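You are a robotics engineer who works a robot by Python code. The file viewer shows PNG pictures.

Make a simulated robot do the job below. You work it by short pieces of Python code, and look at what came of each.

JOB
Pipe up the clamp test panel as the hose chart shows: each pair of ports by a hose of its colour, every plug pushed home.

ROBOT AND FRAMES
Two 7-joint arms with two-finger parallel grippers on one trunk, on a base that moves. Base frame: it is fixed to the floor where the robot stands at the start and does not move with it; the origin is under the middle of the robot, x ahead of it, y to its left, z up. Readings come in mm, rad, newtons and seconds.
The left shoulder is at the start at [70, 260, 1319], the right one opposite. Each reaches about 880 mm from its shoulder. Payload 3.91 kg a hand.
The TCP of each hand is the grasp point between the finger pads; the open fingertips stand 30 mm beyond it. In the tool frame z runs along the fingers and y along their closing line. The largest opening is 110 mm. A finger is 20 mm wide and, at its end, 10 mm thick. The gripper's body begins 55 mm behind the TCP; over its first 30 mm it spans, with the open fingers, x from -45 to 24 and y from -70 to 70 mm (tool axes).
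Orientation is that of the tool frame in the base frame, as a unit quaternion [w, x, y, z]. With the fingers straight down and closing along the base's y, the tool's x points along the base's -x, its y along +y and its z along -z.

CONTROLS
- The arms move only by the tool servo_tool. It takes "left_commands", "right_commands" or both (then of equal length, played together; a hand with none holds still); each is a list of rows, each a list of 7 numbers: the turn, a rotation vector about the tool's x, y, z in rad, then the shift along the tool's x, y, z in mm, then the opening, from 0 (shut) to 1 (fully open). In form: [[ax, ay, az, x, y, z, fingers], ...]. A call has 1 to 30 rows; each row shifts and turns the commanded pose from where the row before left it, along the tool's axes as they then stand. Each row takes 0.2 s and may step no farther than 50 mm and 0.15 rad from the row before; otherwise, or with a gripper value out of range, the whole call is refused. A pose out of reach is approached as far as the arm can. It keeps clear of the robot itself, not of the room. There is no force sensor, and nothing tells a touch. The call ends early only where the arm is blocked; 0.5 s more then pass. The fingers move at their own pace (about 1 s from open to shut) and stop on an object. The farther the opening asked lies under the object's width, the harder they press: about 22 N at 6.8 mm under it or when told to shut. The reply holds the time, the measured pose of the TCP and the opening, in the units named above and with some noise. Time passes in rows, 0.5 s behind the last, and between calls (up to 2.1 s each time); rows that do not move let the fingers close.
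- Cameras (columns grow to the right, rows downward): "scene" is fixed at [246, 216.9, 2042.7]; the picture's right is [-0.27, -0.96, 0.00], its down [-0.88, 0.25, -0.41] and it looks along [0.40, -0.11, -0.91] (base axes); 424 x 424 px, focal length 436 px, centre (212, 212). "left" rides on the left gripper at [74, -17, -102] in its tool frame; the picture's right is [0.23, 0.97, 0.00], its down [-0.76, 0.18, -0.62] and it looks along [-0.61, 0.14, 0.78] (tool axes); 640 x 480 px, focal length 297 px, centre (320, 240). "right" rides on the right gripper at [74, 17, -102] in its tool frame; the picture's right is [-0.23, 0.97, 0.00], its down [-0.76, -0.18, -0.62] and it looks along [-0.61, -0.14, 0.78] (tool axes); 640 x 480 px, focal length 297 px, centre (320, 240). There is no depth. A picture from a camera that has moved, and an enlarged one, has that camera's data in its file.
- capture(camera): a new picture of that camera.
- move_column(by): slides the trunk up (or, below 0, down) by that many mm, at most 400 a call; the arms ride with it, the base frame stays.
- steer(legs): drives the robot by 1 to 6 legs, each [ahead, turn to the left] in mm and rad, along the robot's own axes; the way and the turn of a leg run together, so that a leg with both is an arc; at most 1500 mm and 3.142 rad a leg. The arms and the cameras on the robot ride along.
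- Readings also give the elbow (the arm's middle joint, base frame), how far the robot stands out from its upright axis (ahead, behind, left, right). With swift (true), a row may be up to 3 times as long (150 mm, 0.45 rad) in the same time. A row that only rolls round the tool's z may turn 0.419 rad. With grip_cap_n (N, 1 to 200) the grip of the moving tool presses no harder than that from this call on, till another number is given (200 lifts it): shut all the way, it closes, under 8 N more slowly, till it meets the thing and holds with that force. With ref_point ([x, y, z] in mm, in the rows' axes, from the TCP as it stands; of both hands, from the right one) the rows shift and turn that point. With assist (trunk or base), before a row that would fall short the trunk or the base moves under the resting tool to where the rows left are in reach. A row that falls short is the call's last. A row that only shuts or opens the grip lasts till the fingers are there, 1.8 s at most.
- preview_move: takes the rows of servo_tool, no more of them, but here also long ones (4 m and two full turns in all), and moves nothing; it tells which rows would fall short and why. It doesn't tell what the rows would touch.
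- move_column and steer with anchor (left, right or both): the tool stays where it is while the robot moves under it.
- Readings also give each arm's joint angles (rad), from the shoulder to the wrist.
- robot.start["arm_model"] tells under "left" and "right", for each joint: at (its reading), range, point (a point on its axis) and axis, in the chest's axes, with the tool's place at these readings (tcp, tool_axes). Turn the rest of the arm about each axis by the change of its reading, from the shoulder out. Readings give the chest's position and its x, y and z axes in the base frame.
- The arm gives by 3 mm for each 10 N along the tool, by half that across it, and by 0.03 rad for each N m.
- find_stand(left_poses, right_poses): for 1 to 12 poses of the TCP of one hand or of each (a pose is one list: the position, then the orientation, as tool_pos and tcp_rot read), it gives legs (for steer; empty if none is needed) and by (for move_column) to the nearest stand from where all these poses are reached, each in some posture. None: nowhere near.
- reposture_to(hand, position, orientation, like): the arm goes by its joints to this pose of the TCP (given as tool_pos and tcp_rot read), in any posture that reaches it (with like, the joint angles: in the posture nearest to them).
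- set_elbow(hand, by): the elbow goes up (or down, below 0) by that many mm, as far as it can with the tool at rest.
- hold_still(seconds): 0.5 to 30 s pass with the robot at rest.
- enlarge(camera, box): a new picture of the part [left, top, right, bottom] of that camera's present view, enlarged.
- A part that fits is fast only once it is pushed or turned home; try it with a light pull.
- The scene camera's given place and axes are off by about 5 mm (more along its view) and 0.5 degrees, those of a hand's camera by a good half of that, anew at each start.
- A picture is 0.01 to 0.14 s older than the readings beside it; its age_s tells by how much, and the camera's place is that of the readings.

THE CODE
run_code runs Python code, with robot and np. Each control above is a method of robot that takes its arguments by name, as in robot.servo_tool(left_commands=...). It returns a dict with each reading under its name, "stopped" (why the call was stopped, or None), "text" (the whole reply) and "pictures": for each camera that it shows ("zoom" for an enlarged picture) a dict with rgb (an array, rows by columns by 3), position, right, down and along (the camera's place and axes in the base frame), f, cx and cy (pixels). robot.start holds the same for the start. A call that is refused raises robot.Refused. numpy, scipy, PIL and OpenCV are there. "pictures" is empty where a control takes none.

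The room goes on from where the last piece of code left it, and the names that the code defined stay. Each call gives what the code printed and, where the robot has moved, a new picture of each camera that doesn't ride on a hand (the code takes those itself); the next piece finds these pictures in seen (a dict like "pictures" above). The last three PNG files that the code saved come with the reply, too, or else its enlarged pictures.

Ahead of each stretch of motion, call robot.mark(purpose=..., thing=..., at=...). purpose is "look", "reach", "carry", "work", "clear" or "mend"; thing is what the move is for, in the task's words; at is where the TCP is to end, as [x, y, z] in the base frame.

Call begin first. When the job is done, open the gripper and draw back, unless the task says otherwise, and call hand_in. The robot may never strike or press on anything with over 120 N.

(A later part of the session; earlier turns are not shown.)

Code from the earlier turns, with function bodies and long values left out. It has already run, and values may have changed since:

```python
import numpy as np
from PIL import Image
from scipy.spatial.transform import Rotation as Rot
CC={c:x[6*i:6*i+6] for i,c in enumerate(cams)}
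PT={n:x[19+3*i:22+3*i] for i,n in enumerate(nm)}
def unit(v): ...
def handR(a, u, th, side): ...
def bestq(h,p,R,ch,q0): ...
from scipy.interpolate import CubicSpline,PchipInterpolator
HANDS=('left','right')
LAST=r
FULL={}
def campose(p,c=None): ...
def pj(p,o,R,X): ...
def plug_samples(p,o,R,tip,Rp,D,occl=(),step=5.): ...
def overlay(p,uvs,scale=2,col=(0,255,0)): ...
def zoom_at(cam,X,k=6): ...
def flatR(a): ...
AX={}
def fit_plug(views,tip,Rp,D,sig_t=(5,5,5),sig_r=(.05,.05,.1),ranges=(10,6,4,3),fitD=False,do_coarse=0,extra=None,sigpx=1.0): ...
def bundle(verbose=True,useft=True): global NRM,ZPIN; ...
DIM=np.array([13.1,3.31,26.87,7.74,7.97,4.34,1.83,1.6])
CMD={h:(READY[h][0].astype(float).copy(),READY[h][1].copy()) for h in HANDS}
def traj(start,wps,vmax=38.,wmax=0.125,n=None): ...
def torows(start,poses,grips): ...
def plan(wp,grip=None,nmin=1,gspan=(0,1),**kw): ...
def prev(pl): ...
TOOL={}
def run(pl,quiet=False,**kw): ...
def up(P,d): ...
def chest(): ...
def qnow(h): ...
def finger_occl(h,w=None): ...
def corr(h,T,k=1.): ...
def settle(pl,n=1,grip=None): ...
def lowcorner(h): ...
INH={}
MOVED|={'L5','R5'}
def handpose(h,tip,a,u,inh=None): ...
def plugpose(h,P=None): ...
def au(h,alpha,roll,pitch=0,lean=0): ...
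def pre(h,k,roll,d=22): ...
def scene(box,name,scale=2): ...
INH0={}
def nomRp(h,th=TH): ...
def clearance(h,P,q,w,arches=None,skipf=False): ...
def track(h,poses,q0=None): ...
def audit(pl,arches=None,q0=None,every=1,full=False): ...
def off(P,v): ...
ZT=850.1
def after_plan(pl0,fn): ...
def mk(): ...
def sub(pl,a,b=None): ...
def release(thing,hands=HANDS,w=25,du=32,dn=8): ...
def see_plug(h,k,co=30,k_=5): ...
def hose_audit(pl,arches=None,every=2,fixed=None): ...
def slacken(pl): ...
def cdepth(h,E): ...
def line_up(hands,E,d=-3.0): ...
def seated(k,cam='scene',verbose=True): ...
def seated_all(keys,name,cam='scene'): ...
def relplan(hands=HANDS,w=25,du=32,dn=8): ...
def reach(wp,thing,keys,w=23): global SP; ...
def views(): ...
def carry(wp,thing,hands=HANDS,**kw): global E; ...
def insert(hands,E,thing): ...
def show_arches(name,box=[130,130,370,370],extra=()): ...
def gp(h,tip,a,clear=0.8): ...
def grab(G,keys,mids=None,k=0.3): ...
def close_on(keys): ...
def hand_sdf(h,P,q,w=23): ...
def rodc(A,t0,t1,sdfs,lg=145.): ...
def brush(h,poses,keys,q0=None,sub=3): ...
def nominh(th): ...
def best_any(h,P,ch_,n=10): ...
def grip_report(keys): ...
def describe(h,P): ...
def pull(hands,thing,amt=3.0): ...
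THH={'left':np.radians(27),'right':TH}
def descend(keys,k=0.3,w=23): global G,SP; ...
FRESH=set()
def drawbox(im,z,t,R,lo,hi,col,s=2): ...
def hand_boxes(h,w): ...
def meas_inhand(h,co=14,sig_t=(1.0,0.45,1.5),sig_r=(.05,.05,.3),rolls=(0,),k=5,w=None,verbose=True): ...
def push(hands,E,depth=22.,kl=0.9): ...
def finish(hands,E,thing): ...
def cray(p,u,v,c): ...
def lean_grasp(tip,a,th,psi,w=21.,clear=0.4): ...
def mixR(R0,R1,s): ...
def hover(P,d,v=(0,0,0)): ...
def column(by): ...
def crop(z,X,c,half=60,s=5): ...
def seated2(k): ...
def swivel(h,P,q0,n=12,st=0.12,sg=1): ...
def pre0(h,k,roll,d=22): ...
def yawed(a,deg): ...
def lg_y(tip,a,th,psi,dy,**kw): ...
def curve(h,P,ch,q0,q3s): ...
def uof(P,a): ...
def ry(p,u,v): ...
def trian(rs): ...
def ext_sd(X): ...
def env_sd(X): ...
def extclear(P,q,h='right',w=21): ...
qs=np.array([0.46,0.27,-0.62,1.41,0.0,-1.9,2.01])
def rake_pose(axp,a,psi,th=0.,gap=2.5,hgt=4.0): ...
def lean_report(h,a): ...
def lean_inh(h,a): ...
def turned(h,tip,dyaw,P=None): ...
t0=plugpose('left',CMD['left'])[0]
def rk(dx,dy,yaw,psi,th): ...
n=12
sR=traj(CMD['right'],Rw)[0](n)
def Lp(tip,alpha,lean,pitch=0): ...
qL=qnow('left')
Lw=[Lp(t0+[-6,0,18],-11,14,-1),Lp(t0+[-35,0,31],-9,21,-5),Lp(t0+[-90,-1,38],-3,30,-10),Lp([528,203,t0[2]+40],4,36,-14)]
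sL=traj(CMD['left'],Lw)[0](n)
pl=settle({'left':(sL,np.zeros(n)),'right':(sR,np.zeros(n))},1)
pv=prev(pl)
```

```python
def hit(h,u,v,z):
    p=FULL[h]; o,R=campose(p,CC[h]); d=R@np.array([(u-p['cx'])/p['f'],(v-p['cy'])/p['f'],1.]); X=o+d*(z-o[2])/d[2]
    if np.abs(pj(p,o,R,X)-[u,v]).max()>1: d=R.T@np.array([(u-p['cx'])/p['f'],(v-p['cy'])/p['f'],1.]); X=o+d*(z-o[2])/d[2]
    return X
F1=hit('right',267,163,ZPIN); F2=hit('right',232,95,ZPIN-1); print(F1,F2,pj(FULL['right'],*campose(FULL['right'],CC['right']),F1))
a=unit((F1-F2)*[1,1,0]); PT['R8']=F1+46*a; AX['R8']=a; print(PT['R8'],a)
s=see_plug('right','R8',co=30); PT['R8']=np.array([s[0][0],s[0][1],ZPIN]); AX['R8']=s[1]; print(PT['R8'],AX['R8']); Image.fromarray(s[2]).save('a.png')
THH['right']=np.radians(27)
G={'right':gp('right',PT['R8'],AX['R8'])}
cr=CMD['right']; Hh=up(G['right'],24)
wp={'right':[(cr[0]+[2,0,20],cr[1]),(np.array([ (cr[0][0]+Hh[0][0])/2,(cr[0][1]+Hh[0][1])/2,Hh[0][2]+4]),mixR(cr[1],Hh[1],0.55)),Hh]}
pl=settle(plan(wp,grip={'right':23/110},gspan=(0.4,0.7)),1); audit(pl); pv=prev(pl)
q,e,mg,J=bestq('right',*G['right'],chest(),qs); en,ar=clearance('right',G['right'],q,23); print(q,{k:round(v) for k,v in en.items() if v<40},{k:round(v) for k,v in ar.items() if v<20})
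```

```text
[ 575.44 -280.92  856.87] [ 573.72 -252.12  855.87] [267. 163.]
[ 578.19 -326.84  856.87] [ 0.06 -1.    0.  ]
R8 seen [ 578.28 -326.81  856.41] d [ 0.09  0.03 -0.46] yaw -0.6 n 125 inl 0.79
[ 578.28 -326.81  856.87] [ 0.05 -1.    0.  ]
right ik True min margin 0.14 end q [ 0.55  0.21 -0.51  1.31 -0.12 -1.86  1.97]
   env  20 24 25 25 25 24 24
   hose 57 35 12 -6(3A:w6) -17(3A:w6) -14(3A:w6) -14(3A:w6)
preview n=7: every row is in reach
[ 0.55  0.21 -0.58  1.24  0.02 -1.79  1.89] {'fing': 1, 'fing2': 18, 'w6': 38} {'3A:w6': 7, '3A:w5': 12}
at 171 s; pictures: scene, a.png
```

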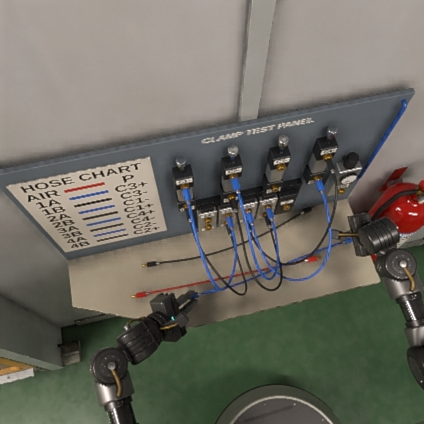

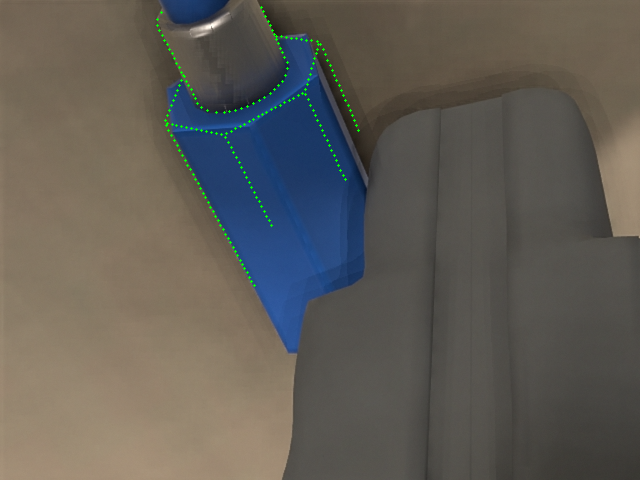

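```python
Hh=off(G['right'],[0,-8,18])
wp={'right':[(cr[0]+[3,0,18],cr[1]),(np.array([ (cr[0][0]+Hh[0][0])/2+2,(cr[0][1]+Hh[0][1])/2,Hh[0][2]+5]),mixR(cr[1],Hh[1],0.55)),Hh]}
audit(settle(plan(wp,grip={'right':23/110},gspan=(0.5,0.7)),1))
KEYS={'right':'R8'}; FRESH|={'R8','L8','L7','R7','R4'}
reach(wp,'right plug of the blue hose',KEYS); print(LAST['chest axes'])
```

```text
right ik True min margin 0.17 end q [ 0.54  0.22 -0.5   1.29 -0.11 -1.84  1.96]
   env  18 19 20 20 19 18 18
   hose 56 35 15 -2(3A:w6) -10(3A:w6) -7(3A:w6) -7(3A:w6)
preview n=7: every row is in reach
t 172.4 stopped None trunk 1370.0
  left [511.46 197.44 922.11] err [-0.35  0.72  1.59] [-0.07  0.12 -0.1 ] w 13.9 q [ 0.17  0.31  0.06  1.61 -1.25 -0.41  2.76]
  right [ 576.06 -293.37  901.09] err [-0.2   0.78  0.92] [-0.22  0.16  0.07] w 23.2 q [ 0.54  0.22 -0.5   1.3  -0.12 -1.85  1.96]
R8 seen [ 581.96 -326.79  856.79] d [ 3.68  0.02 -0.08] yaw 1.6 n 116 inl 0.7
[[1.0, 0.0023, -0.0002], [-0.0023, 1.0, -0.0001], [0.0002, 0.0001, 1.0]]
at 172 s; pictures: scene, a.png
```

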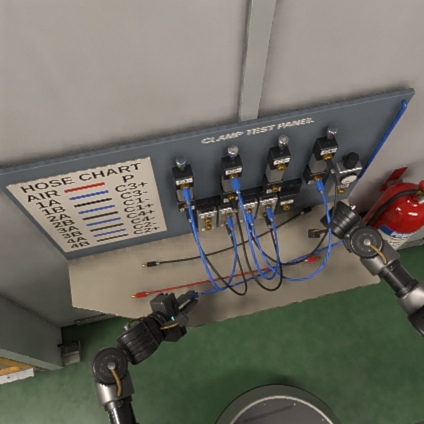

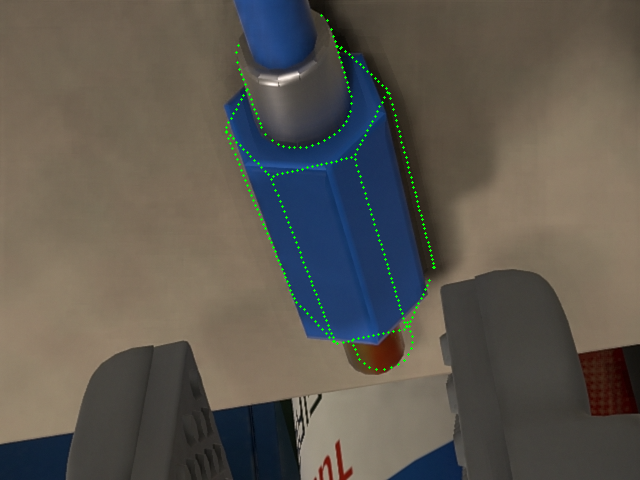

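```python
def see_plug(h,k,co=30,k_=5,rolls=(0,-.35,.35)):
    """pose of a plug lying on the table, in this hand's own reported frame"""
    z=zoom_at(h,PT[k]-22*AX[k],k_); o,R=campose(z,CC[h]); oc=finger_occl(h); best=None
    for ro in rolls:
        res=fit_plug([(z,o,R,oc)],PT[k]+[0,0,0.8*(ro!=0)],flatR(AX[k])@Rot.from_rotvec([0,0,ro]).as_matrix(),DIM,sig_t=(3,0.7,3),sig_r=(.015,.06,.03 if ro==0 else .15),do_coarse=co,ranges=(12,8,6,4,3,3),sigpx=1.6)
        sc=res[3]['inl']*res[3]['n']*(1.03 if ro==0 else 1)
        if best is None or sc>best[0]: best=(sc,ro,res)
    t,Rq,_,inf=best[2]
    print(k,'seen',t,'d',t-PT[k],'yaw',np.degrees(np.cross(AX[k],Rq[:,2])[2]).round(1),'roll',best[1],'n',inf['n'],'inl',round(inf['inl'],2))
    return t,unit(Rq[:,2]*[1,1,0]),overlay(z,plug_samples(z,o,R,t,Rq,DIM,oc)[1],1)
PT['R8']=np.array([581.3,-326.8,ZPIN]); AX['R8']=yawed(AX['R8'],1)
SP={'right':see_plug('right','R8')}; Image.fromarray(SP['right'][2]).save('a.png')
PT['R8'][:2]=SP['right'][0][:2]; AX['R8']=SP['right'][1]; SP['right'][0][2]=min(SP['right'][0][2],ZPIN+0.8)
descend(KEYS)
```

```text
R8 seen [ 580.86 -325.17  858.29] d [-0.44  1.63  1.43] yaw -0.8 roll 0.35 n 303 inl 0.96
t 173.7 stopped None trunk 1370.0
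  left [511.57 197.63 922.11] err [-0.24  0.92  1.59] [-0.07  0.11 -0.1 ] w 13.9 q [ 0.17  0.31  0.06  1.61 -1.25 -0.41  2.76]
  right [ 580.29 -283.07  882.91] err [1.52 1.68 1.02] [-0.2   0.21 -0.13] w 23.2 q [ 0.55  0.2  -0.54  1.23 -0.1  -1.79  1.98]
R8 seen [ 582.57 -324.81  858.48] d [1.71 0.37 1.61] yaw -0.0 roll 0.35 n 236 inl 0.91
right corner below axis 6.8 behind tip 37.0 side 0.2 yaw 0.1
at 174 s; pictures: scene, a.png, b.png
```

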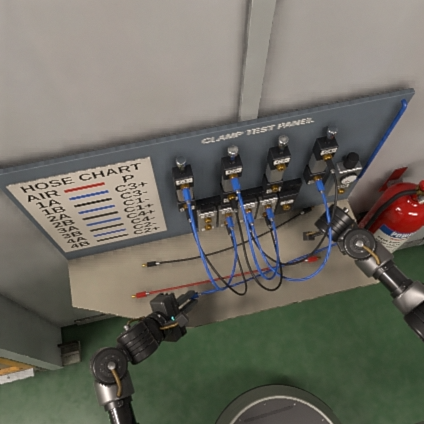

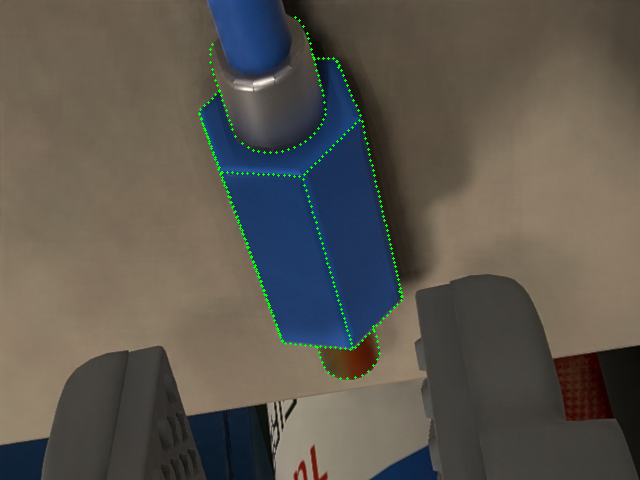

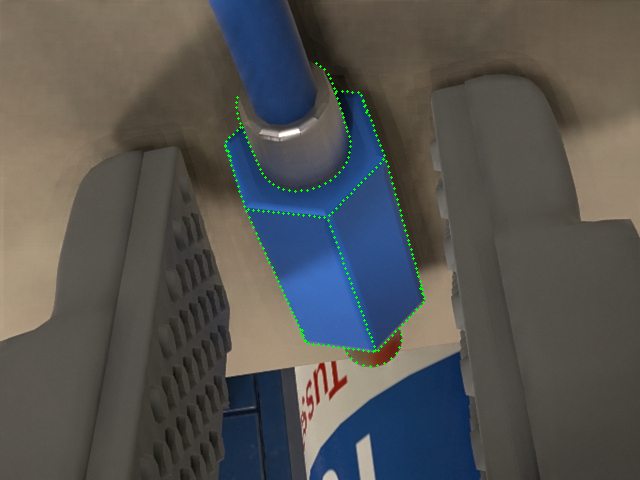

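```python
def close_on(keys,rolls=(0,.25,-.25,.52)):
    pri={}
    for h in keys: t,R=TOOL[h]; tip=(SP[h][0]-t)@R; tip[1]=0.2; pri[h]=tip
    run({h:([CMD[h]],np.array([0.])) for h in keys}); ims=[]
    for h in keys:
        INH0[h]=(pri[h],nomRp(h,THH[h])); ims.append(meas_inhand(h,rolls=rolls,sig_t=(1,0.5,1.0))); INH0[h]=INH[h]; MOVED.add(keys[h])
    Image.fromarray(np.hstack(ims)).save('a.png')
close_on(KEYS)
def Hp(h,tip,alpha,roll,pitch=0):
    a,u=au(h,alpha,roll,pitch); return handpose(h,tip,a,u)
print(describe('right',CMD['right']),describe('left',CMD['left']))
tr=plugpose('right',CMD['right'])[0]
Rw=[Hp('right',tr+[-12,-2,14],4,-4),Hp('right',[530,-305,888],6,-20),Hp('right',[470,-240,900],12,-34),Hp('right',[438,-172,903],18,-40)]
Lw=[Lp([526,212,896],6,34,-13),Lp([534,275,888],13,24,-8),Lp([544,335,870],19,14,-2),Lp([546,345,ZPIN+3],20,12,0)]
n=14; pl={'left':(traj(CMD['left'],Lw)[0](n),np.zeros(n)),'right':(traj(CMD['right'],Rw)[0](n),np.zeros(n))}
pl=settle(slacken(pl),1); audit(pl); sh=hose_audit(pl); pv=prev(pl)
```

```text
t 174.5 stopped None trunk 1370.0
  left [511.39 197.54 922.22] err [-0.42  0.83  1.7 ] [-0.06  0.1  -0.1 ] w 13.9 q [ 0.17  0.31  0.06  1.61 -1.25 -0.41  2.76]
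  right [ 580.16 -283.08  882.84] err [1.39 1.67 0.94] [-0.21  0.24 -0.12] w 12.8 q [ 0.55  0.2  -0.54  1.23 -0.1  -1.79  1.98]
right in hand: moved(side,u,axial) [-0.33  0.03  0.02] tilt 27.1 yaw -0.3 inl 0.91
(array([ 581., -326.,  857.]), 3, 0, 0) (array([528., 203., 896.]), 3, 36, -13)
slack added [4, 9, 14, 18, 21, 24, 23, 22, 21, 19, 17, 13, 9, 7]
left ik True min margin 0.12 end q [ 0.86  0.69 -0.99  0.97 -1.3   0.1   2.77]
   env  37 37 36 35 34 32 30 28 26 22 18 13(fing) 7(fing) 3(fing) 3(fing)
   hose 80 85 91 98 105 111 118 125 132 141 149 157 163 167 167
right ik True min margin 0.01 end q [ 1.05  0.29 -2.28  2.02  0.59 -1.89  2.98]
   env  8(fing) 16 20 22 25 27 29 31 33 34 35 36 38 40 40
   hose -7(3A:w6) -22(3A:w6) -25(3A:w6) -18(3A:w6) -1(3A:w6) 7 5 17 26 35 42 49 56 60 60
0: chord 440 mid(538,-57,862) low 1 arch 552B own 60
2: chord 441 mid(521,-47,869) low 11 arch 612B own 60
4: chord 442 mid(510,-27,870) low 16 arch 702B own 60
6: chord 442 mid(494,-3,871) low 18 arch 764B own 61
8: chord 441 mid(476,25,870) low 16 arch 814B own 61
10: chord 439 mid(459,56,864) low 10 arch 904B own 62
12: chord 435 mid(447,83,856) low 0 arch 994B own 62
14: chord 434 mid(441,90,856) low 0 arch 1024B own 62
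preview n=15: every row is in reach
at 175 s; pictures: scene, a.png
```

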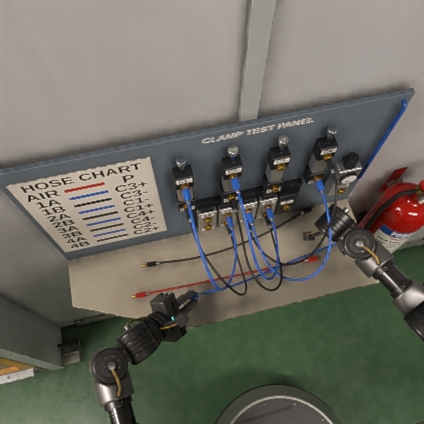

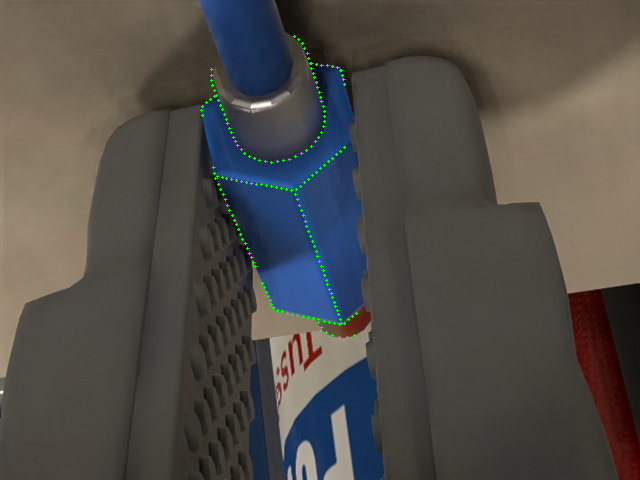

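```python
for tip,al,ro,pit in(([445,-170,900],18,-40,-15),([455,-165,900],30,-40,-15),([455,-165,900],30,-55,-10),([465,-160,900],40,-45,-10),([470,-168,895],15,-50,-18),([480,-165,895],25,-55,-15),([480,-165,895],25,-60,-25)):
    P=Hp('right',tip,al,ro,pit); q,e,mg,J=bestq('right',*P,chest(),np.array([0.6,0.3,-1.0,1.8,0.2,-1.7,2.0])); en,ar=clearance('right',P,q,14); ka=min(ar,key=ar.get)
    t,a=plugpose('right',P); print(tip,al,ro,pit,q,'mg%.2f'%mg,'env',round(min(en.values())),ka,round(ar[ka]),'chord',np.linalg.norm(t-48*a-[529.6,300,857]).round())
```

```text
[445, -170, 900] 18 -40 -15 [ 1.02  0.42 -2.24  2.1   0.9  -1.66  2.75] mg0.25 env 45 3A:rail 45 chord 441.0
[455, -165, 900] 30 -40 -15 [ 0.81  0.57 -1.94  2.12  0.81 -1.45  2.39] mg0.39 env 45 3A:rail 46 chord 439.0
[455, -165, 900] 30 -55 -10 [-0.17  0.21 -0.8   2.06  0.88 -0.79  1.24] mg0.45 env 39 3A:rail 72 chord 438.0
[465, -160, 900] 40 -45 -10 [ 0.18  0.5  -1.19  2.1   0.89 -1.13  1.51] mg0.41 env 40 3A:rail 53 chord 437.0
[470, -168, 895] 15 -50 -18 [ 1.19  0.23 -2.59  2.    1.14 -1.64  3.04] mg-0.03 env 40 3A:rail 31 chord 433.0
[480, -165, 895] 25 -55 -15 [ 0.03  0.28 -0.99  1.99  1.06 -0.91  1.43] mg0.41 env 37 3A:rail 41 chord 432.0
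[480, -165, 895] 25 -60 -25 [ 0.01  0.37 -0.93  2.03  0.79 -0.91  1.83] mg0.48 env 41 3A:rail 41 chord 435.0
at 175 s; pictures: none, as the robot has not moved
```

```python
Rw=[Hp('right',tr+[-8,-3,10],4,-5,-7),Hp('right',[548,-312,880],8,-24,-14),Hp('right',[505,-250,893],18,-40,-15),Hp('right',[472,-160,898],30,-46,-12)]
Lw=[Lp([527,208,896],5,34,-13),Lp([532,262,888],12,25,-8),Lp([543,330,871],19,14,-2),Lp([546,345,ZPIN+3],20,12,0)]
def timed(h,wps,ts,n):
    P=np.array([CMD[h][0]]+[w[0] for w in wps]); T=np.r_[0,ts]; Q=Rot.from_matrix([CMD[h][1]]+[w[1] for w in wps]).as_quat()
    for i in range(1,len(Q)):
        if Q[i]@Q[i-1]<0: Q[i]*=-1
    w=np.ones(n); w[0]=.55; w[-1]=.4; w[-2]=.75; s=np.cumsum(w)/w.sum()*T[-1]
    return list(zip(PchipInterpolator(T,P)(s),Rot.from_quat(PchipInterpolator(T,Q)(s)).as_matrix()))
n=13; pl={'left':(timed('left',Lw,[3.2,6.2,9.5,11],n),np.zeros(n)),'right':(timed('right',Rw,[1.5,4.5,7.3,11],n),np.zeros(n))}
pl=settle(slacken(pl),1); audit(pl); sh=hose_audit(pl); pv=prev(pl)
for h in HANDS: rows=np.array(torows(CMD[h],pl[h][0],pl[h][1])); print(h,np.linalg.norm(rows[:,:3],axis=1).max(),np.linalg.norm(rows[:,3:6],axis=1).max())
```

```text
slack added [1, 2, 0, 0, 1, 9, 10, 9, 14, 17, 13, 8, 4]
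left ik True min margin 0.07 end q [ 0.86  0.69 -0.97  0.95 -1.31  0.09  2.76]
   env  37 38 38 38 36 33 30 26 22 17 11(fing) 6(fing) 3(fing) 3(fing)
   hose 78 78 80 82 90 101 113 124 135 145 155 163 168 168
right ik True min margin 0.04 end q [ 1.17  0.33 -2.52  2.05  0.98 -1.48  2.82]
   env  5(fing) 13(fing) 17 21 25 29 33 36 37 37 38 38 38 38
   hose -2(3A:w6) -6(3A:w6) 1(3A:w6) 12 26 11 5 19 38 34 34 38 40 40
0: chord 440 mid(542,-59,861) low 0 arch 542B own 61
2: chord 441 mid(528,-58,870) low 14 arch 542B own 62
4: chord 441 mid(511,-47,878) low 24 arch 602B own 62
6: chord 439 mid(485,-10,881) low 28 arch 664B own 62
8: chord 435 mid(464,34,877) low 20 arch 714B own 62
10: chord 429 mid(448,74,867) low 8 arch 794B own 63
12: chord 425 mid(440,92,861) low 0 arch 844B own 63
13: chord 425 mid(440,92,861) low 0 arch 844B own 63
preview n=14: every row is in reach
left 0.08541432363714485 20.373480355431806
right 0.11578184434551009 29.23051811597963
at 175 s; pictures: scene
```

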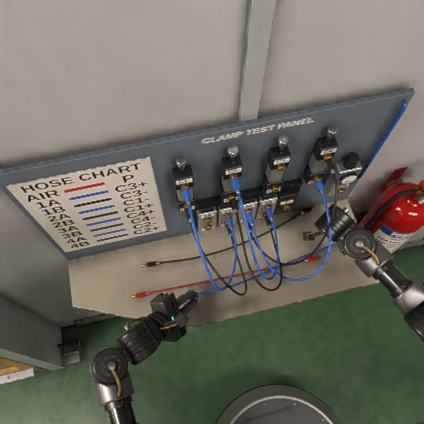

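```python
Rw=[Hp('right',tr+[-8,-3,10],4,-5,-7),Hp('right',[548,-312,880],8,-24,-14),Hp('right',[508,-248,893],16,-42,-15),Hp('right',[480,-163,897],25,-52,-13)]
Lw=[Lp([527,208,896],5,34,-13),Lp([532,262,888],12,25,-8),Lp([543,330,869],19,14,-2),Lp([546,345,ZPIN+1.0],20,11.5,0)]
pl={'left':(timed('left',Lw,[3.2,6.2,9.5,11],n),np.zeros(n)),'right':(timed('right',Rw,[1.5,4.5,7.3,11],n),np.zeros(n))}
pl=settle(slacken(pl),1); audit(pl); pv=prev(pl); assert 'every row' in pv['text']
robot.mark(purpose='carry',thing='blue hose for 1A to C3+, left plug to a free spot',at=Lw[-1][0].tolist()); run(pl); print(LAST['chest axes'])
Image.fromarray(np.hstack([meas_inhand(h) for h in HANDS])).save('a.png'); views()
print(describe('left',TOOL['left']),plugpose('left')[0],describe('right',TOOL['right']))
```

```text
slack added [1, 2, 0, 0, 1, 9, 8, 6, 10, 12, 9, 4, 0]
left ik True min margin 0.07 end q [ 0.87  0.68 -0.98  0.92 -1.31  0.1   2.75]
   env  37 38 38 38 36 33 30 26 21 15 9(fing) 4(fing) 0(fing) 0(fing)
   hose 78 78 80 82 90 101 114 126 137 148 158 166 170 170
right ik False min margin 0.0 end q [ 1.19  0.28 -2.57  1.98  0.97 -1.53  3.  ]
   env  5(fing) 13(fing) 17 21 25 29 33 36 36 37 37 37 37 37
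   hose -2(3A:w6) -6(3A:w6) 1(3A:w6) 13 26 11 2(3A:cam) 14 33 33 32 35 37 37
preview n=14: every row is in reach
t 178.9 stopped None trunk 1369.9
  left [535.21 335.98 887.94] err [-1.39  1.1   3.29] [ 0.04 -0.05 -0.16] w 13.9 q [ 0.84  0.66 -0.87  0.9  -1.38  0.02  2.71]
  right [ 446.25 -135.79  920.69] err [-0.47  1.49 -0.29] [ 0.24  0.08 -0.03] w 12.6 q [-0.04  0.18 -0.86  2.    1.06 -0.92  1.22]
[[1.0, 0.0024, -0.0001], [-0.0024, 1.0, -0.0002], [0.0001, 0.0002, 1.0]]
left in hand: moved(side,u,axial) [-0.33 -0.03 -0.12] tilt -30.2 yaw 0.2 inl 0.94
right in hand: moved(side,u,axial) [-0.36  0.08  0.22] tilt 26.9 yaw -0.9 inl 0.89
(array([545., 346., 861.]), 21, 11, -1) [544.74 345.9  861.11] (array([ 479., -162.,  896.]), 24, -52, -14)
at 179 s; pictures: scene, a.png, b.png, c.png
```

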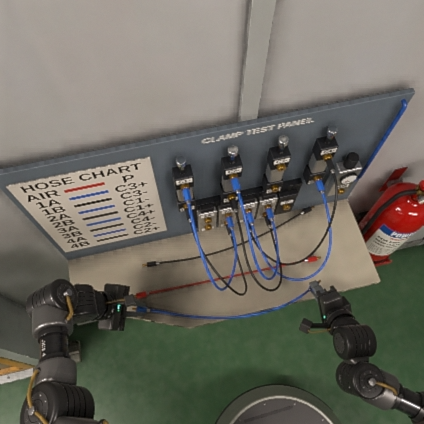

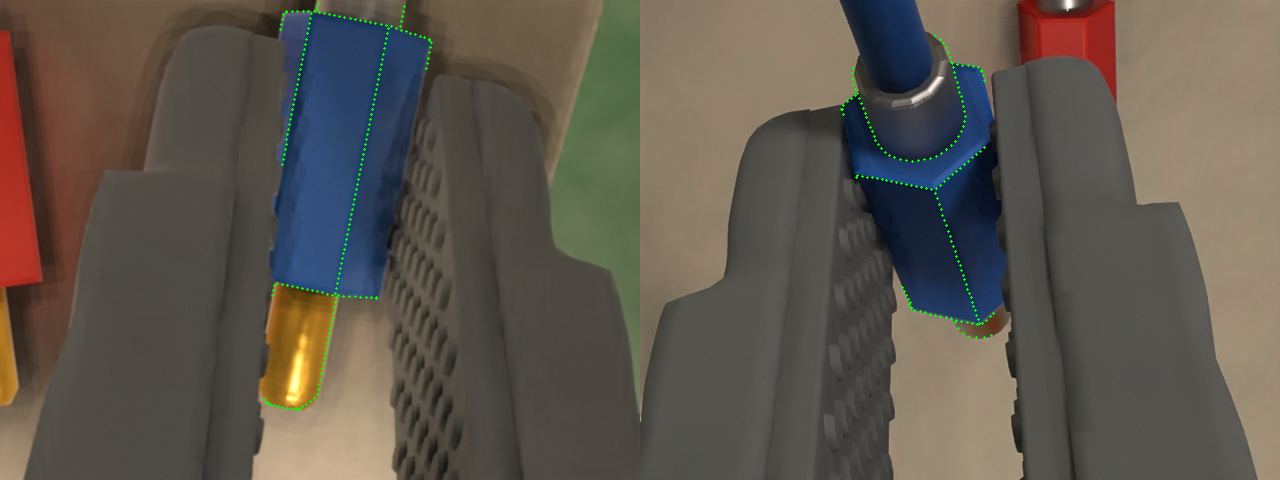

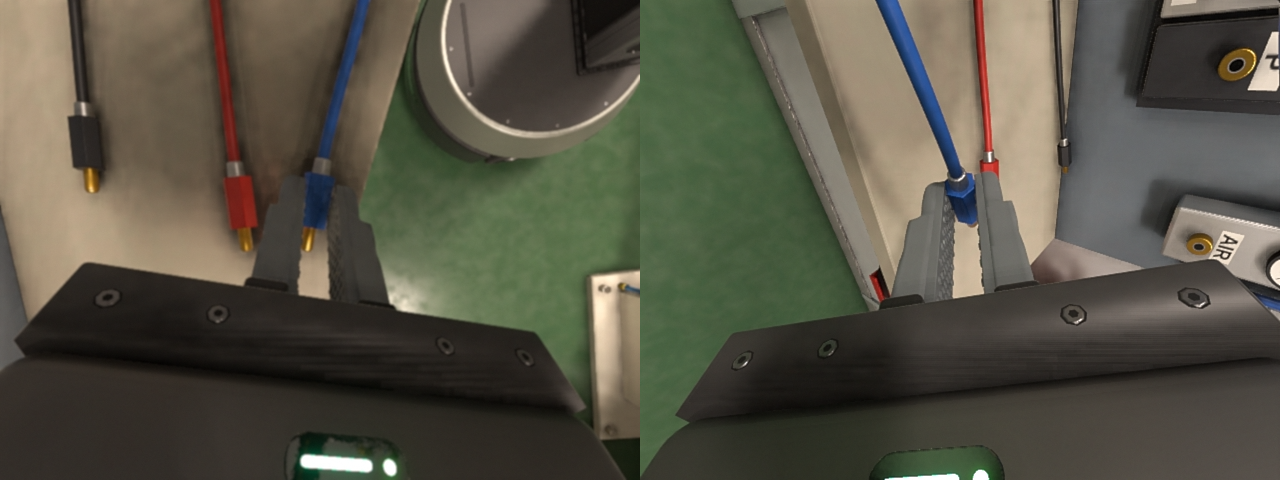

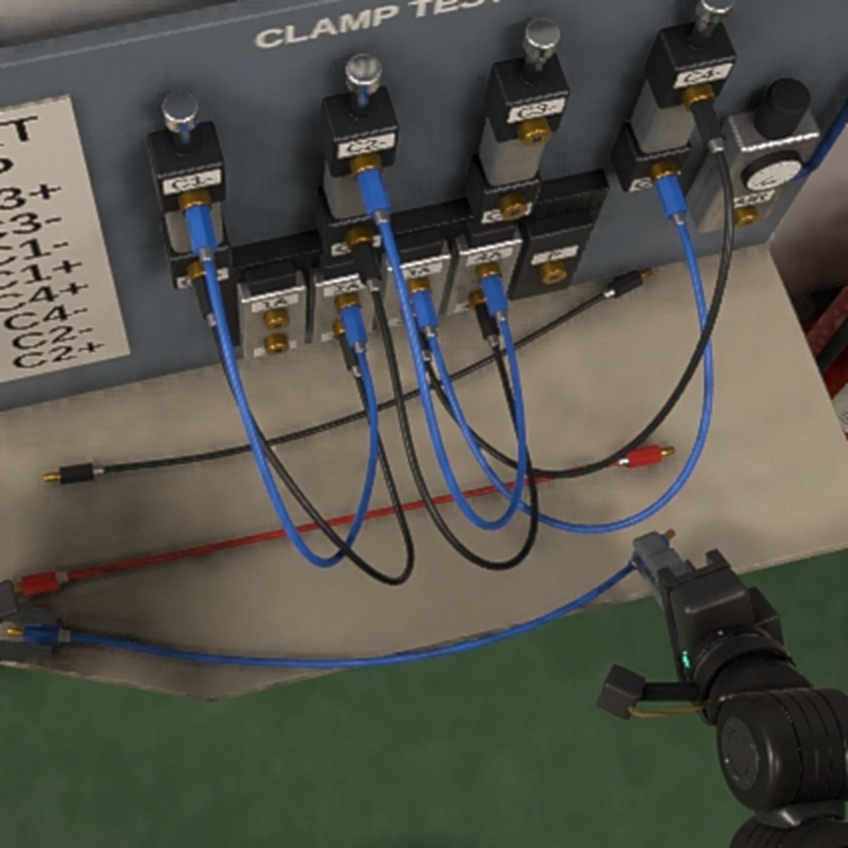

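```python
def straddle(tip,a,th,psi,clear=1.5,back=27.6,w=23.):
    a=unit([a[0],a[1],0]); s=unit(np.cross(a,[0,0,1])); s=-s if s[0]>0 else s
    th,psi=np.radians(th),np.radians(psi); u=np.cos(psi)*np.array([0,0,1.])+np.sin(psi)*s; R=handR(a,u,th,1)
    low=10*abs(R[2,0])+(w/2+9)*abs(R[2,1]); d=(ZPIN-ZT-clear-low)/np.cos(psi)
    return np.array([tip[0],tip[1],ZPIN])-back*a-d*u-30*R[:,2],R
aL=np.array([np.sin(np.radians(20)),np.cos(np.radians(20)),0]); tS=np.array([547.5,345,ZPIN])
Pd=corr('left',Lp(tS+[0,0,0.9],20,10,0),0.7)
W=[straddle(tS,aL,th,psi,cl) for th,psi,cl in((-24,7,0.8),(-10,2,1.8),(5,0,2.2),(20,0,2.5),(30,0,3.0))]
pl0={'left':([Pd,Pd,Pd],np.array([0,0,22/110]))}
pl=settle(after_plan(pl0,lambda:plan({'left':W},grip={'left':23/110})),1); audit(pl); pv=prev(pl)
print([P[0].round(1).tolist() for P in pl['left'][0]])
assert 'every row' in pv['text']
robot.mark(purpose='reach',thing='left plug of the blue hose, gripped anew for pushing in',at=W[-1][0].tolist()); run(pl)
PT['L8']=tS.copy(); AX['L8']=aL.copy(); SP={'left':see_plug('left','L8',co=50)}; grip_report({'left':'L8'}); scene([110,230,250,370],'c.png')
```

```text
left ik False min margin 0.0 end q [ 0.42  0.2  -0.24  1.41 -1.13 -1.83  2.49]
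   env  -1(fing) -1(fing) -1(fing) 0(fing) 0(fing) 1(fing) 1(fing) 2(fing) 2(fing) 1(fing) 2(fing) 2(fing) 2(fing) 3(fing) 3(fing)
   hose 167 167 167 160 144 128 116 109 106 92 83 65 51 45 47
preview n=15: left hand would fall short: row 7, 8, 9, 10, 11, 12, 13 (row 7: joint 5, 7 at its end (1 is at the shoulder); short by 3.0 mm and 0.052 rad; another posture of the arm reaches the last pose; with assist the robot looks for a place from which the rows are in reach)
[[539.6, 333.7, 882.3], [539.6, 333.7, 882.3], [539.6, 333.7, 882.3], [539.2, 332.8, 883.9], [539.0, 330.5, 884.6], [539.0, 327.2, 884.2], [538.9, 323.8, 883.8], [538.4, 320.6, 883.4], [537.4, 317.3, 883.1], [536.4, 314.2, 883.3], [535.2, 311.2, 884.0], [534.1, 308.2, 884.2], [533.3, 306.1, 884.2], [532.9, 305.0, 884.1], [532.9, 305.0, 884.1]]
Traceback (most recent call last):
  File "code130", line 12, in <module>
    assert 'every row' in pv['text']
           ^^^^^^^^^^^^^^^^^^^^^^^^^
AssertionError
at 179 s; pictures: scene
```

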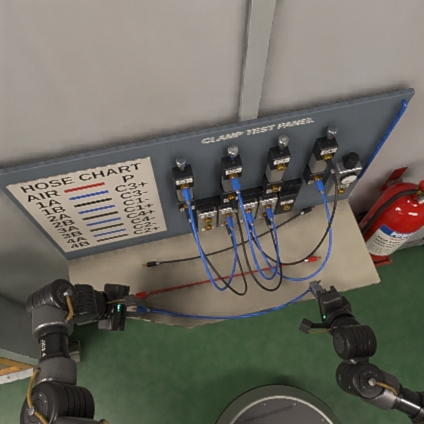

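```python
for prof in(((-24,14,0.8),(-12,19,1.5),(3,18,2.0),(17,11,2.5),(26,3,2.8),(30,0,3.0)),((-25,16,0.8),(-14,25,1.5),(2,26,2.0),(17,17,2.5),(27,5,2.8),(30,0,3.0)),((-25,18,0.8),(-16,30,1.5),(2,33,2.0),(19,23,2.5),(28,7,2.8),(30,0,3.0))):
    W=[straddle(tS,aL,th,psi,cl) for th,psi,cl in prof]
    pl=settle(after_plan(pl0,lambda:plan({'left':W},grip={'left':23/110})),1); audit(pl); pv=prev(pl)
    Q,_=track('left',pl['left'][0]); print(np.array(Q)[3::2])
```

```text
left ik False min margin 0.0 end q [ 0.42  0.21 -0.25  1.42 -1.1  -1.83  2.46]
   env  -1(fing) -1(fing) -1(fing) 0(fing) 0(fing) 1(fing) 1(fing) 1(fing) 1(fing) 1(fing) 1(fing) 2(fing) 2(fing) 2(fing) 2(fing) 2(fing)
   hose 167 167 167 164 158 151 141 129 119 111 102 86 65 52 46 47
preview n=16: left hand would fall short: row 11, 12, 13, 14 (row 11: joint 5, 7 at its end (1 is at the shoulder); short by 5.0 mm and 0.122 rad; another posture of the arm reaches the last pose; with assist the robot looks for a place from which the rows are in reach)
[[ 0.85  0.71 -0.99  1.04 -1.26  0.04  2.84]
 [ 0.69  0.78 -0.86  1.38 -1.14 -0.26  2.97]
 [ 0.53  0.69 -0.61  1.53 -1.23 -0.67  2.99]
 [ 0.45  0.48 -0.35  1.53 -1.47 -1.12  3.  ]
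 [ 0.38  0.15  0.05  1.48 -1.47 -1.69  2.61]
 [ 0.42  0.18 -0.16  1.41 -1.26 -1.82  2.55]
 [ 0.42  0.21 -0.25  1.42 -1.1  -1.83  2.46]]
left ik True min margin 0.02 end q [ 0.42  0.2  -0.25  1.42 -1.11 -1.83  2.48]
   env  -1(fing) -1(fing) -1(fing) 0(fing) 0(fing) 1(fing) 1(fing) 1(fing) 1(fing) 1(fing) 1(fing) 2(fing) 2(fing) 2(fing) 2(fing) 3(fing) 3(fing)
   hose 167 167 167 165 164 163 159 148 134 122 111 101 82 62 50 46 47
preview n=17: every row is in reach
[[ 0.84  0.72 -0.99  1.05 -1.25  0.05  2.83]
 [ 0.64  0.82 -0.84  1.41 -1.06 -0.19  2.91]
 [ 0.48  0.81 -0.71  1.61 -0.96 -0.52  2.92]
 [ 0.44  0.7  -0.63  1.68 -1.06 -0.9   2.98]
 [ 0.4   0.4  -0.3   1.58 -1.45 -1.36  2.97]
 [ 0.39  0.2  -0.13  1.47 -1.36 -1.75  2.66]
 [ 0.42  0.19 -0.22  1.4  -1.19 -1.84  2.53]]
left ik True min margin 0.12 end q [ 0.4   0.23 -0.3   1.45 -0.96 -1.81  2.37]
   env  -1(fing) -1(fing) -1(fing) 0(fing) 0(fing) 0(fing) 1(fing) 1(fing) 1(fing) 1(fing) 1(fing) 1(fing) 2(fing) 2(fing) 2(fing) 2(fing) 2(fing) 3(fing) 3(fing)
   hose 167 167 167 166 167 170 171 168 158 144 131 119 110 94 77 61 52 49 50
preview n=19: every row is in reach
[[ 0.84  0.72 -0.99  1.04 -1.25  0.06  2.82]
 [ 0.63  0.83 -0.83  1.38 -1.04 -0.12  2.86]
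 [ 0.43  0.86 -0.71  1.61 -0.83 -0.35  2.82]
 [ 0.33  0.81 -0.64  1.74 -0.75 -0.71  2.8 ]
 [ 0.33  0.67 -0.58  1.77 -0.85 -1.07  2.81]
 [ 0.34  0.44 -0.38  1.67 -1.16 -1.43  2.81]
 [ 0.38  0.25 -0.24  1.52 -1.18 -1.72  2.59]
 [ 0.41  0.22 -0.28  1.44 -1.03 -1.82  2.41]]
at 179 s; pictures: scene
```

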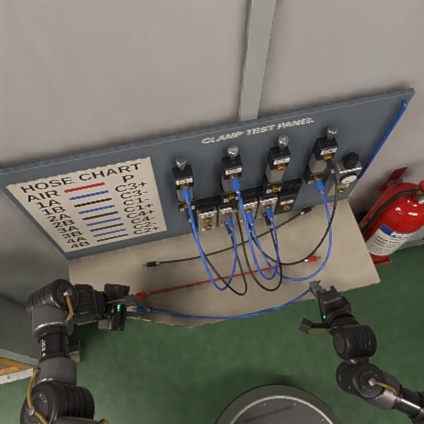

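```python
prof=((-25,17,0.8),(-15,28,1.5),(2,31,2.0),(19,21,2.5),(28,6,2.8),(30,0,3.0))
W=[straddle(tS,aL,th,psi,cl) for th,psi,cl in prof]
pl=settle(after_plan(pl0,lambda:plan({'left':W},grip={'left':23/110},wmax=0.135)),1); pv=prev(pl)
assert 'every row' in pv['text']
robot.mark(purpose='reach',thing='left plug of the blue hose, gripped anew for pushing in',at=W[-1][0].tolist()); run(pl)
PT['L8']=tS.copy(); AX['L8']=aL.copy(); SP={'left':see_plug('left','L8',co=50)}; grip_report({'left':'L8'}); scene([110,230,250,370],'c.png')
```

```text
preview n=18: every row is in reach
t 182.9 stopped None trunk 1370.2
  left [532.75 305.76 886.83] err [-0.18  0.79  2.74] [ 0.06  0.16 -0.11] w 22.9 q [ 0.42  0.17 -0.18  1.4  -1.25 -1.87  2.55]
  right [ 446.29 -136.19  920.43] err [-0.43  1.08 -0.55] [ 0.27  0.09 -0.06] w 12.6 q [-0.04  0.18 -0.86  2.    1.06 -0.92  1.22]
L8 seen [547.13 344.89 857.12] d [-0.37 -0.11  0.25] yaw -3.2 roll -0.35 n 249 inl 0.85
left corner below axis 1.3 behind tip 35.3 side 1.2 yaw -3.1
at 183 s; pictures: scene, b.png, c.png
```

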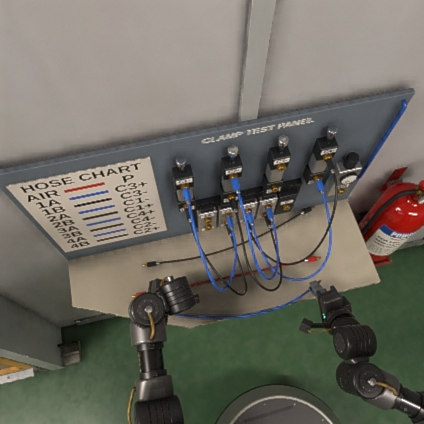

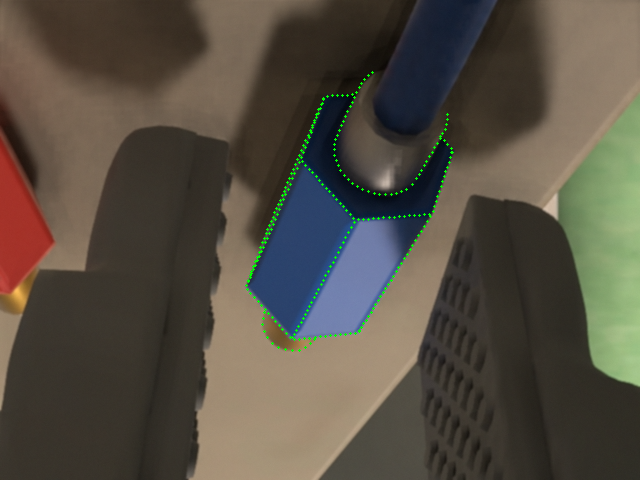

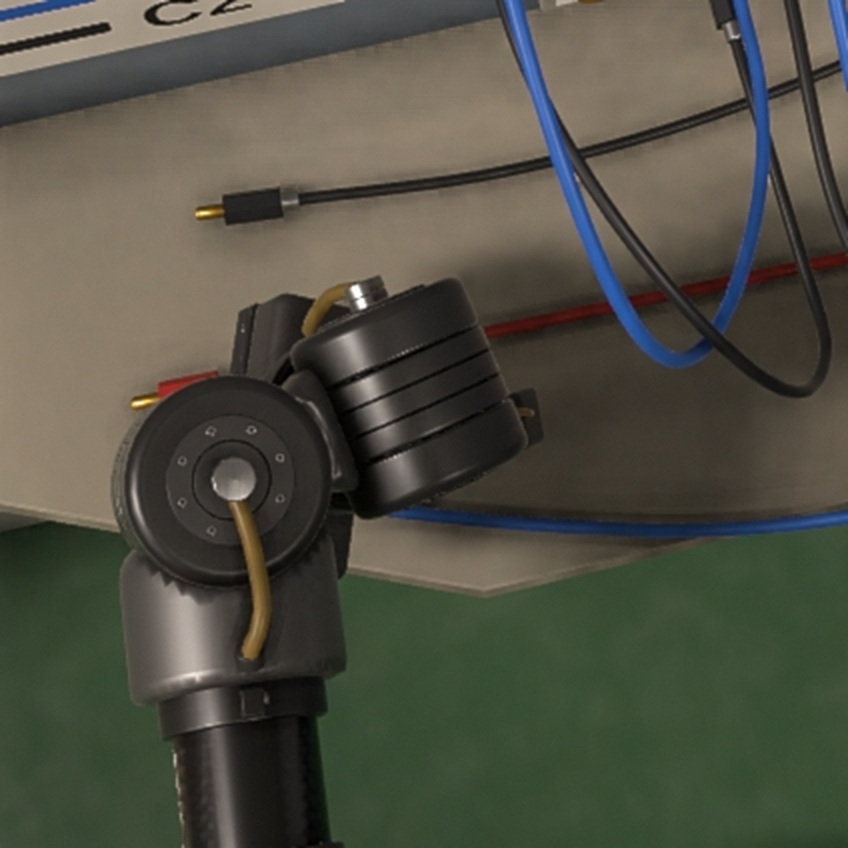

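```python
PT['L8'][:2]=SP['left'][0][:2]; AX['L8']=SP['left'][1]; KEYS={'left':'L8'}
def sink(keys,k=0.7):
    global SP,G
    G={h:gp(h,np.r_[SP[h][0][:2],ZPIN],SP[h][1]) for h in keys}
    run(settle(plan({h:[corr(h,G[h],k)] for h in keys},nmin=2),1))
    SP={h:see_plug(h,keys[h],co=40) for h in keys}; grip_report(keys)
    return {h:SP[h][0][2]-lowcorner(h)[2] for h in keys}
d=sink(KEYS)
if d['left']>4.6: close_on(KEYS)
```

```text
t 183.7 stopped None trunk 1371.5
  left [529.73 307.67 882.47] err [-1.09  1.59  2.51] [ 0.17  0.23 -0.09] w 22.9 q [ 0.41  0.21 -0.23  1.42 -1.23 -1.81  2.52]
  right [ 445.93 -135.77  920.65] err [-0.79  1.51 -0.32] [ 0.21  0.06 -0.06] w 12.6 q [-0.04  0.18 -0.86  2.    1.06 -0.92  1.23]
L8 seen [546.52 345.51 857.07] d [-0.61  0.62  0.2 ] yaw -0.2 roll -0.35 n 215 inl 0.93
left corner below axis 5.6 behind tip 35.0 side -0.5 yaw -0.2
t 184.2 stopped None trunk 1371.5
  left [529.14 308.29 883.07] err [-1.69  2.22  3.11] [ 0.15  0.13 -0.  ] w 13.3 q [ 0.41  0.21 -0.23  1.42 -1.23 -1.81  2.52]
  right [ 446.02 -136.04  920.51] err [-0.7   1.23 -0.46] [ 0.22  0.07 -0.06] w 12.6 q [-0.04  0.18 -0.86  2.    1.06 -0.92  1.23]
left in hand: moved(side,u,axial) [0.08 0.72 0.81] tilt 29.9 yaw 0.2 inl 0.84
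at 184 s; pictures: scene, b.png, a.png
```

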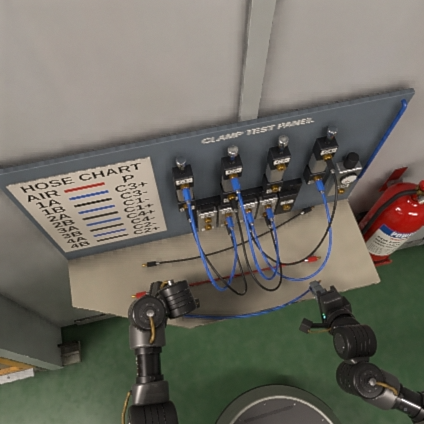

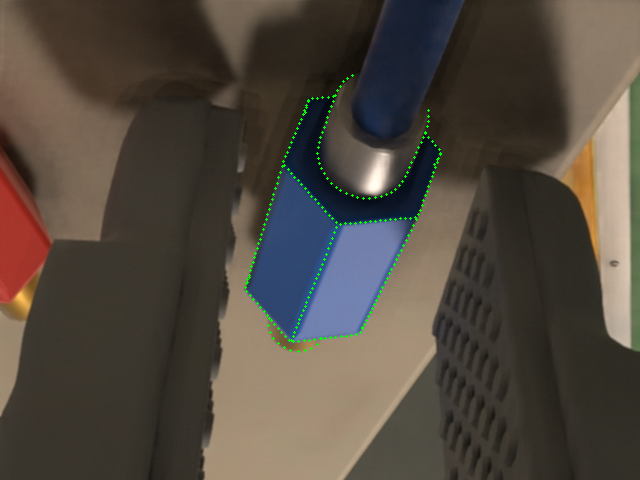

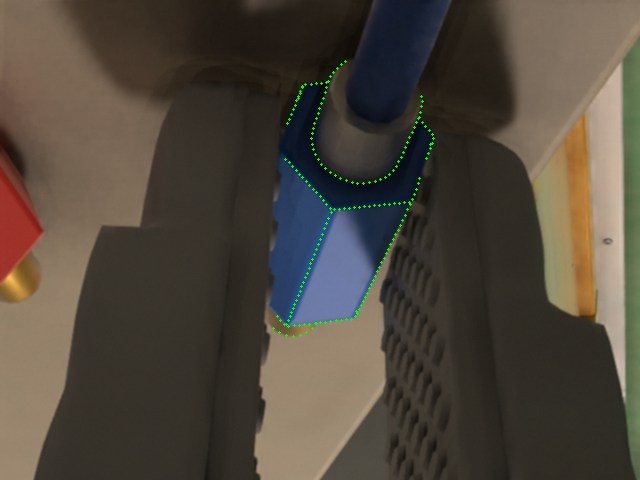

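```python
TG={'left':'1A','right':'C3+'}
tl=plugpose('left',CMD['left'])[0]; print(describe('left',CMD['left']),describe('right',CMD['right']))
def mk8(rr=-10):
    Lw=[Hp('left',tl+[-2,-8,24],28,6),Hp('left',[538,285,925],50,32),Hp('left',[535,205,972],73,62),Hp('left',[566,138,998],88,84),Hp('left',[620,104,1007],91,90),pre('left','1A',90,20)]
    Rw=[Hp('right',[470,-164,920],34,-50,-10),Hp('right',[455,-152,990],56,-45,-3),Hp('right',[465,-110,1080],78,-33,0),Hp('right',[530,-72,1124],88,rr-8),Hp('right',[605,-67,1118],88.5,rr),pre('right','C3+',rr,20)]
    ts=[1.7,5.7,10.2,13.8,16,17.5]; n=20
    return settle(slacken({'left':(timed('left',Lw,ts,n),np.zeros(n)),'right':(timed('right',Rw,ts,n),np.zeros(n))}),1)
pl=mk8(); audit(pl); sh=hose_audit(pl); pv=prev(pl)
def rowmax(pl):
    for h in pl: rows=np.array(torows(CMD[h],pl[h][0],pl[h][1])); print(h,'max turn %.3f shift %.1f'%(np.linalg.norm(rows[:,:3],axis=1).max(),np.linalg.norm(rows[:,3:6],axis=1).max()))
rowmax(pl)
Q,_=track('right',pl['right'][0]); print(np.array(Q)[::2])
```

```text
(array([547., 345., 855.]), 23, 0, 0) (array([ 480., -163.,  897.]), 24, -52, -13)
slack added [4, 8, 9, 9, 9, 8, 7, 3, 0, 0, 0, 0, 0, 0, 0, 0, 0, 0, 0, 0]
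left ik True min margin 0.22 end q [ 0.59  0.55 -0.92  1.31 -0.26  0.5   2.25]
   env  6(fing) 18 29 38 47 56 65 74 83 92 101 105 103 102 102 102 80 59 47 38 38
   hose 49 54 60 71 90 108 112 112 109 106 103 94 78 64 54 49 46 40 39 40 40
right ik False min margin 0.0 end q [ 1.6   0.3  -1.59  1.67 -1.3  -0.41  2.95]
   env  43 55 68 83 99 116 133 152 173 192 201 195 183 161 140 117 92 71 50 39 39
   hose 40 46 52 45 39 33 26 26 34 39 48 53 43 37 38 36 32 26 25 26 26
0: chord 426 mid(442,90,865) low 2 arch 754B own 57
2: chord 416 mid(418,86,887) low 26 arch 733A own 58
4: chord 401 mid(389,79,909) low 48 arch 613A own 58
6: chord 382 mid(368,68,932) low 71 arch 533A own 59
8: chord 359 mid(350,59,958) low 93 arch 553A own 59
10: chord 324 mid(332,50,979) low 112 arch 733A own 59
12: chord 287 mid(328,39,997) low 126 arch 713B own 59
14: chord 248 mid(346,27,1013) low 135 arch 583B own 59
16: chord 210 mid(387,9,1015) low 135 arch 332A own 58
18: chord 196 mid(431,0,1014) low 135 arch 122B own 58
20: chord 196 mid(441,-1,1013) low 135 arch 62B own 58
preview n=21: right hand would fall short: row 10, 11, 12, 13, 14, 15, 16, 17, 18, 19, 20, 21 (row 10: joint 3, 4, 7 at its end (1 is at the shoulder); short by 9.0 mm and 0.035 rad; another posture of the arm reaches the last pose; with assist the robot looks for a place from which the rows are in reach)
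left max turn 0.153 shift 29.9
right max turn 0.102 shift 34.7
[[-0.04  0.2  -0.86  2.03  1.02 -0.94  1.2 ]
 [-0.05  0.28 -0.87  2.16  0.92 -1.03  1.12]
 [-0.02  0.39 -0.89  2.29  0.78 -1.15  1.13]
 [ 0.34  0.7  -1.22  2.39  0.45 -1.25  1.7 ]
 [ 1.59  0.54 -2.51  2.46  0.27 -1.22  2.79]
 [ 1.81  0.46 -2.57  2.49  0.04 -1.08  3.  ]
 [ 1.95  0.43 -2.57  2.44 -0.06 -0.86  3.  ]
 [ 1.27  0.5  -1.17  2.11 -1.47 -0.54  3.  ]
 [ 1.47  0.35 -1.39  1.86 -1.47 -0.48  3.  ]
 [ 1.54  0.3  -1.49  1.7  -1.39 -0.46  2.97]
 [ 1.6   0.3  -1.59  1.67 -1.3  -0.41  2.95]]
at 184 s; pictures: scene
```

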